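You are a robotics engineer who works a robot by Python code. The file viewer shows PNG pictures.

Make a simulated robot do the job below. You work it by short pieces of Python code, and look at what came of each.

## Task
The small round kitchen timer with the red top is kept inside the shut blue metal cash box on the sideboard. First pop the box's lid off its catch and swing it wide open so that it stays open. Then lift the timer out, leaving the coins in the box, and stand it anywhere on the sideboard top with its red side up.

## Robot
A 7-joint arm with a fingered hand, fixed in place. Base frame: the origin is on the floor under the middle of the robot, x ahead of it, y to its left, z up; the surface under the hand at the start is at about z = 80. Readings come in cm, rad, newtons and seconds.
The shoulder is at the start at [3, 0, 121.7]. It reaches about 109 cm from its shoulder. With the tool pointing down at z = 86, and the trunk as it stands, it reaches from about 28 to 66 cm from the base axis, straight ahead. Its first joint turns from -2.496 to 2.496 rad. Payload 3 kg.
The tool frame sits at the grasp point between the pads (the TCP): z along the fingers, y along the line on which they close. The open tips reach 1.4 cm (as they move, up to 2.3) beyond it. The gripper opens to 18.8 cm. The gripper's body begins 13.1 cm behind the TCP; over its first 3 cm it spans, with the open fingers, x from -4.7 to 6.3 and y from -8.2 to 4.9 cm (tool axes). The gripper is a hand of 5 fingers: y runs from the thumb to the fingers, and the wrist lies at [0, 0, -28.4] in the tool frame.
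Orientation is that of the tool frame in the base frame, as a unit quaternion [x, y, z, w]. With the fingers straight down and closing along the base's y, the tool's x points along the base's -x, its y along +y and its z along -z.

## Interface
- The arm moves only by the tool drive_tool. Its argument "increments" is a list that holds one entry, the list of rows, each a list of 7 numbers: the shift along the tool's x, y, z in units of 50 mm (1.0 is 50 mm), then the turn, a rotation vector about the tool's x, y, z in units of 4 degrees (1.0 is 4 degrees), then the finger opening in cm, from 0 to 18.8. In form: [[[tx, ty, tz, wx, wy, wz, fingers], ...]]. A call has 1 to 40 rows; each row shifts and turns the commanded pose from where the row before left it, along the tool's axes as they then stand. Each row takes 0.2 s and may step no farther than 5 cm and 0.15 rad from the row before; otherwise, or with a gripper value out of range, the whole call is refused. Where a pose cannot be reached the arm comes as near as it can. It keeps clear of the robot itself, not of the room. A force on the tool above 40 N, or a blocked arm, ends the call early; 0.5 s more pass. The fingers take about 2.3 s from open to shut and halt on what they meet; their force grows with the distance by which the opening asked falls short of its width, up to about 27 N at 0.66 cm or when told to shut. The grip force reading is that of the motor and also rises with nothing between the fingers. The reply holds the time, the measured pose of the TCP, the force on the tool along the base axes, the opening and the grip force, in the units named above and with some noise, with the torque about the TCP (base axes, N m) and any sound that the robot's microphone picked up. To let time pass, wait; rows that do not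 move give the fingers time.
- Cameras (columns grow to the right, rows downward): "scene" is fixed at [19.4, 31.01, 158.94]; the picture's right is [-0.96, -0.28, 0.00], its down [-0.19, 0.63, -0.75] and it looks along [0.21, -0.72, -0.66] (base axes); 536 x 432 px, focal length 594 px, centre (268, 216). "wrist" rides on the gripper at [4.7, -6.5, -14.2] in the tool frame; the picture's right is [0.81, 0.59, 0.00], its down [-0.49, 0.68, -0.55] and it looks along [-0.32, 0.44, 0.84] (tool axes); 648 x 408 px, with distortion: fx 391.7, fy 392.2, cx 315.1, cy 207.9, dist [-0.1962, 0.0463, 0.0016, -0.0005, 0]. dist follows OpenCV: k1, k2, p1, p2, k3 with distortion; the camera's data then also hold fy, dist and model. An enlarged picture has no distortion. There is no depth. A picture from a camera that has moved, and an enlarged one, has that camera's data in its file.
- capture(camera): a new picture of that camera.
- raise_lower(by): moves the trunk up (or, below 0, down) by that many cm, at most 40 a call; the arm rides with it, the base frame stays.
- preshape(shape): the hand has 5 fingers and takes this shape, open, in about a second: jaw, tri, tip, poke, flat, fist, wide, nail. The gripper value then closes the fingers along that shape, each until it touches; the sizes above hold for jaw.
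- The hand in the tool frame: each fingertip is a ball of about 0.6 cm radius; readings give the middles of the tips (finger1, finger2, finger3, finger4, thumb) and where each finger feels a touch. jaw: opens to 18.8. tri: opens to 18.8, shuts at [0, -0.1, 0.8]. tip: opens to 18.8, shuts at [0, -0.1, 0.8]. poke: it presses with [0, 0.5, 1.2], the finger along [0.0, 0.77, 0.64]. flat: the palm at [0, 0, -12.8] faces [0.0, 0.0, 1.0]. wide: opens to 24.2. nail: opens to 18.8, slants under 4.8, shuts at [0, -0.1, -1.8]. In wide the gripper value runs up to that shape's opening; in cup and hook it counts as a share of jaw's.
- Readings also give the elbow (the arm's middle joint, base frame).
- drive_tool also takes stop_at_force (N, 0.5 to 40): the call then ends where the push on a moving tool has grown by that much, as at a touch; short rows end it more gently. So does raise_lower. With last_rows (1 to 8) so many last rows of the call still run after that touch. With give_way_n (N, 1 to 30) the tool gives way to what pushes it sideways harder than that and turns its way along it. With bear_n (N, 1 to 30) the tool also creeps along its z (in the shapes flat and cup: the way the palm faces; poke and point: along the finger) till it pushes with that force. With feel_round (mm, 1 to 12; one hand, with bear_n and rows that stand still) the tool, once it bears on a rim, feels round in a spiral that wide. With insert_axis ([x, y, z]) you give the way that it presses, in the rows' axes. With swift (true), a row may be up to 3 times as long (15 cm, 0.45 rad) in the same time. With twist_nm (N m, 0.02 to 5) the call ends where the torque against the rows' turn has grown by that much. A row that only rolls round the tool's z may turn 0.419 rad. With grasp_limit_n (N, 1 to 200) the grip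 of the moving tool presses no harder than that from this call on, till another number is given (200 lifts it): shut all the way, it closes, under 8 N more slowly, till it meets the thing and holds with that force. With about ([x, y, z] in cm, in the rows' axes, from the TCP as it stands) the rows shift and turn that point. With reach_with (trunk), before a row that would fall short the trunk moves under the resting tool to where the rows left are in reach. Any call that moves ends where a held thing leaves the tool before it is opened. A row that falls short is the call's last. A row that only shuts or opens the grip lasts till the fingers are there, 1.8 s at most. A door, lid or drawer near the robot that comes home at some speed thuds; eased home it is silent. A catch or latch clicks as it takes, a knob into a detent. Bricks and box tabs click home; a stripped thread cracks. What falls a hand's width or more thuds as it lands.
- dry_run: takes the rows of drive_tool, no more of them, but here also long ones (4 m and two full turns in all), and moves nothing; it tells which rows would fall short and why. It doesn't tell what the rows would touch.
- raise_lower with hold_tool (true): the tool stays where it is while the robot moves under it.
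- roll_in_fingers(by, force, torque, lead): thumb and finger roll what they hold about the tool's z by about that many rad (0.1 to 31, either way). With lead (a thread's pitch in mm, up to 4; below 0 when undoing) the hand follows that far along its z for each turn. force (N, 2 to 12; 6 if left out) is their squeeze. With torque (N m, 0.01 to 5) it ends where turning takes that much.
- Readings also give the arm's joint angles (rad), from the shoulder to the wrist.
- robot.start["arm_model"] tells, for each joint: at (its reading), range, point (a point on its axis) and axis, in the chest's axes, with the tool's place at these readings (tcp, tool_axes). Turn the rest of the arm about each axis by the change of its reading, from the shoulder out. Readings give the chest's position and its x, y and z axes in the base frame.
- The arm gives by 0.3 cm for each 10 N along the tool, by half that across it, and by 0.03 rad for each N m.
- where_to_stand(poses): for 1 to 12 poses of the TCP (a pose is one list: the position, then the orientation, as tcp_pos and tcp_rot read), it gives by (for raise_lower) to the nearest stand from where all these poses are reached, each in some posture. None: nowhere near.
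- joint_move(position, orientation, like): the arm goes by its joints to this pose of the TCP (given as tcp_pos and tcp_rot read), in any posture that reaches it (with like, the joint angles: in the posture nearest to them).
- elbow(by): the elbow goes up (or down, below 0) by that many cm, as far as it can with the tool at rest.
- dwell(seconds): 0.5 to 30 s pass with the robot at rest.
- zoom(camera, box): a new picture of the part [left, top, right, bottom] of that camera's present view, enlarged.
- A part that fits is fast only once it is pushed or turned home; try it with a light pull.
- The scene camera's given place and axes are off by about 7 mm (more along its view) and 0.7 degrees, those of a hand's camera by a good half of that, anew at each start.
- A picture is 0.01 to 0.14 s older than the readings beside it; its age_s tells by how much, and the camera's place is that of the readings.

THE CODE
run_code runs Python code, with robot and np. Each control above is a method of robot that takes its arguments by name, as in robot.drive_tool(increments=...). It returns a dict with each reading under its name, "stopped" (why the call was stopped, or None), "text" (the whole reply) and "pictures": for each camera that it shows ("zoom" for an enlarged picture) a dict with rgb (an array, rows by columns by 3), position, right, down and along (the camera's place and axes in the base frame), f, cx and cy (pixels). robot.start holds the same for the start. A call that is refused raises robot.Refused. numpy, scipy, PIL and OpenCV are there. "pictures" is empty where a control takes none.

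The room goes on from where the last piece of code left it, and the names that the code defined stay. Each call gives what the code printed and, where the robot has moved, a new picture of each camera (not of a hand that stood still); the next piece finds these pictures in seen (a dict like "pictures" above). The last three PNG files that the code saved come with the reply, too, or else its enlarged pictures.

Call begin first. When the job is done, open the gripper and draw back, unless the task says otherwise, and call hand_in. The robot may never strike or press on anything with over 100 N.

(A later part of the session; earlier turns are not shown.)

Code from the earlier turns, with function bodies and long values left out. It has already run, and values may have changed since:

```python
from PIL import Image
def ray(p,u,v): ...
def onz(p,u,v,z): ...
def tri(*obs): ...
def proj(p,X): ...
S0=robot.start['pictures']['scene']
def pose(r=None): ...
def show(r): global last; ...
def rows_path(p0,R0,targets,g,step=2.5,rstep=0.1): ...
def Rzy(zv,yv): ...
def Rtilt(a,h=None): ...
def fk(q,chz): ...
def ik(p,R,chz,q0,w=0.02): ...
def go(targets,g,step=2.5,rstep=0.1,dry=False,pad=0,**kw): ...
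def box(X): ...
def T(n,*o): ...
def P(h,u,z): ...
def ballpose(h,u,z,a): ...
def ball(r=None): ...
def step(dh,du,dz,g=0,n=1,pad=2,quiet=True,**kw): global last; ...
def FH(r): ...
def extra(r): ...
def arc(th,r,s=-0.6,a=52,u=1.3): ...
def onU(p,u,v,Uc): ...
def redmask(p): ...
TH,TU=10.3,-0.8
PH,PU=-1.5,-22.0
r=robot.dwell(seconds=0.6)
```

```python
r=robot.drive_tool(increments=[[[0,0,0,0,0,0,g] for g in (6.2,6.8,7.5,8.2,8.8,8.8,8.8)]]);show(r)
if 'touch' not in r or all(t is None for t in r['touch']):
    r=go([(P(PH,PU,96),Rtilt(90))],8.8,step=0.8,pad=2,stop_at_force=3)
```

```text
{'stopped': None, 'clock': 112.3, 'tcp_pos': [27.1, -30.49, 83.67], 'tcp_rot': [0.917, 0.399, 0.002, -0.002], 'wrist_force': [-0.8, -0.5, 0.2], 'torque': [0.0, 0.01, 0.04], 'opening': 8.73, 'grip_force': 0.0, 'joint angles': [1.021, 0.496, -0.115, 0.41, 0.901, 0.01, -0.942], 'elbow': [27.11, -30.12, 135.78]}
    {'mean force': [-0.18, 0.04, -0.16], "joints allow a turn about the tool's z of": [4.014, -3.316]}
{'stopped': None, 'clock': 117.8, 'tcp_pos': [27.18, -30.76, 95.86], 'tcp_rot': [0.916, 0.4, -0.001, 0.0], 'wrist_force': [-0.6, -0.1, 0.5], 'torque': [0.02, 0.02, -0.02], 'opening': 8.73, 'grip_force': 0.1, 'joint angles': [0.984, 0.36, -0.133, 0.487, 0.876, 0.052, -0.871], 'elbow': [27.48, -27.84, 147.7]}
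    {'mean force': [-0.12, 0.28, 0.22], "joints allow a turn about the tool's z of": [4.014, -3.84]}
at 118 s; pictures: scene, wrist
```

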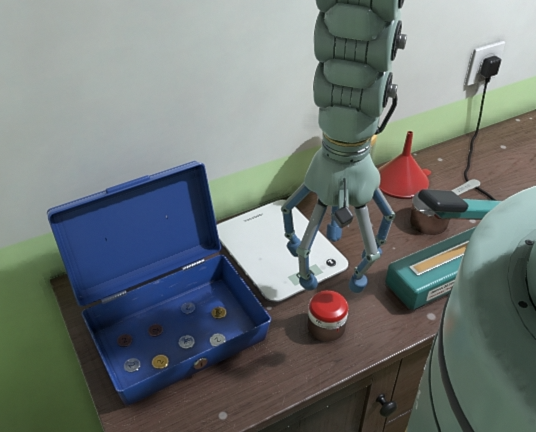

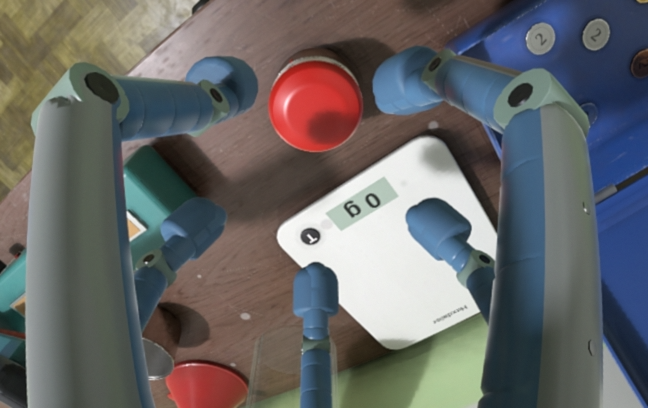

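```python
r=go([(P(0,-20,112),Rtilt(90))],8.8,step=2,stop_at_force=5)
r=robot.drive_tool(increments=[[[0,0,0,0,0,0,18.8]]*3]);show(r)
r=robot.dwell(seconds=4);show(r)
Sf=robot.capture(camera='scene')['pictures']['scene']
Zf=robot.zoom(camera='scene',box=[30,140,390,430])['pictures']['zoom']
Image.fromarray(np.hstack([S0['rgb'],Sf['rgb']])).save('cmp.png')
Image.fromarray(Zf['rgb']).save('final.png')
```

```text
{'stopped': None, 'clock': 124.8, 'tcp_pos': [29.24, -30.06, 112.11], 'tcp_rot': [0.916, 0.4, -0.001, 0.0], 'wrist_force': [0.1, 0.0, -1.5], 'torque': [0.0, 0.04, -0.01], 'opening': 8.73, 'grip_force': 0.0, 'joint angles': [1.014, 0.201, -0.302, 0.492, 0.853, 0.223, -0.627], 'elbow': [27.32, -19.02, 161.04]}
    {"joints allow a turn about the tool's z of": [3.665, -3.491]}
{'stopped': None, 'clock': 126.7, 'tcp_pos': [29.25, -30.07, 112.1], 'tcp_rot': [0.916, 0.4, -0.001, 0.0], 'wrist_force': [0.5, 0.0, 0.1], 'torque': [-0.01, -0.01, 0.0], 'opening': 18.67, 'grip_force': 0.1, 'joint angles': [1.014, 0.201, -0.302, 0.492, 0.853, 0.223, -0.627], 'elbow': [27.23, -19.05, 161.1]}
    {'mean force': [0.0, 0.01, 0.09], "joints allow a turn about the tool's z of": [3.665, -3.491]}
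{'stopped': None, 'clock': 130.7, 'tcp_pos': [29.24, -30.07, 112.1], 'tcp_rot': [0.916, 0.4, -0.001, 0.0], 'wrist_force': [-0.4, -0.6, 0.5], 'torque': [0.02, -0.05, 0.03], 'opening': 18.67, 'grip_force': 0.0, 'joint angles': [1.014, 0.201, -0.302, 0.492, 0.853, 0.223, -0.627], 'elbow': [27.23, -19.05, 161.1]}
    {'mean force': [0.09, -0.08, 0.02]}
at 131 s; pictures: scene, wrist, cmp.png, final.png
```

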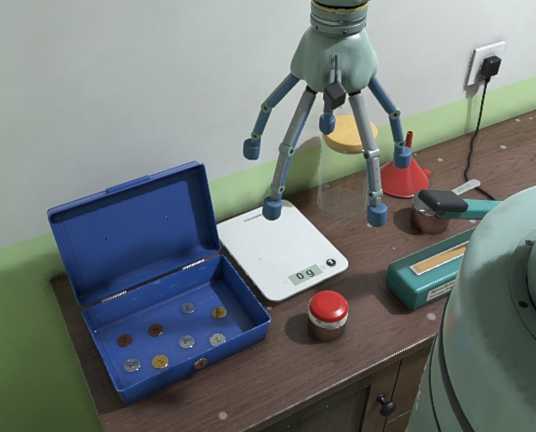

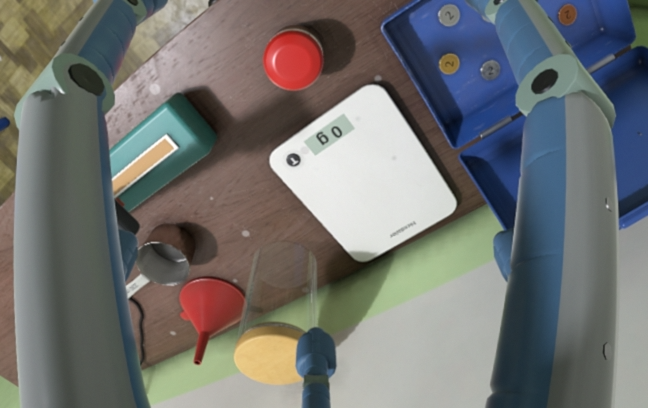

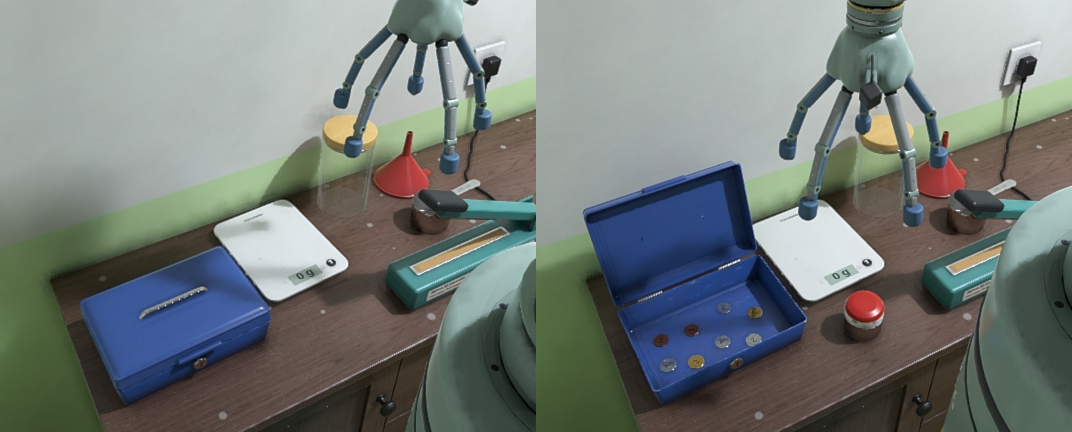

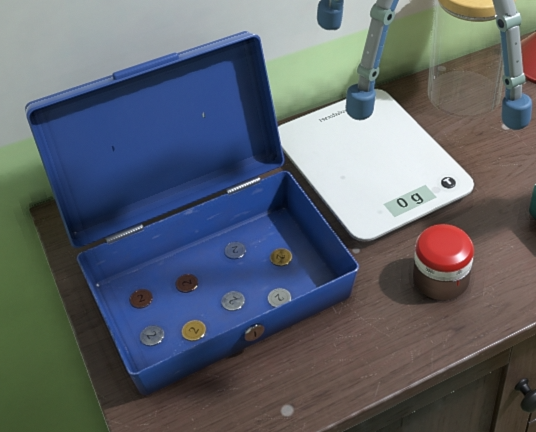

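Request:
hand_in()

```text
Handed in.
```

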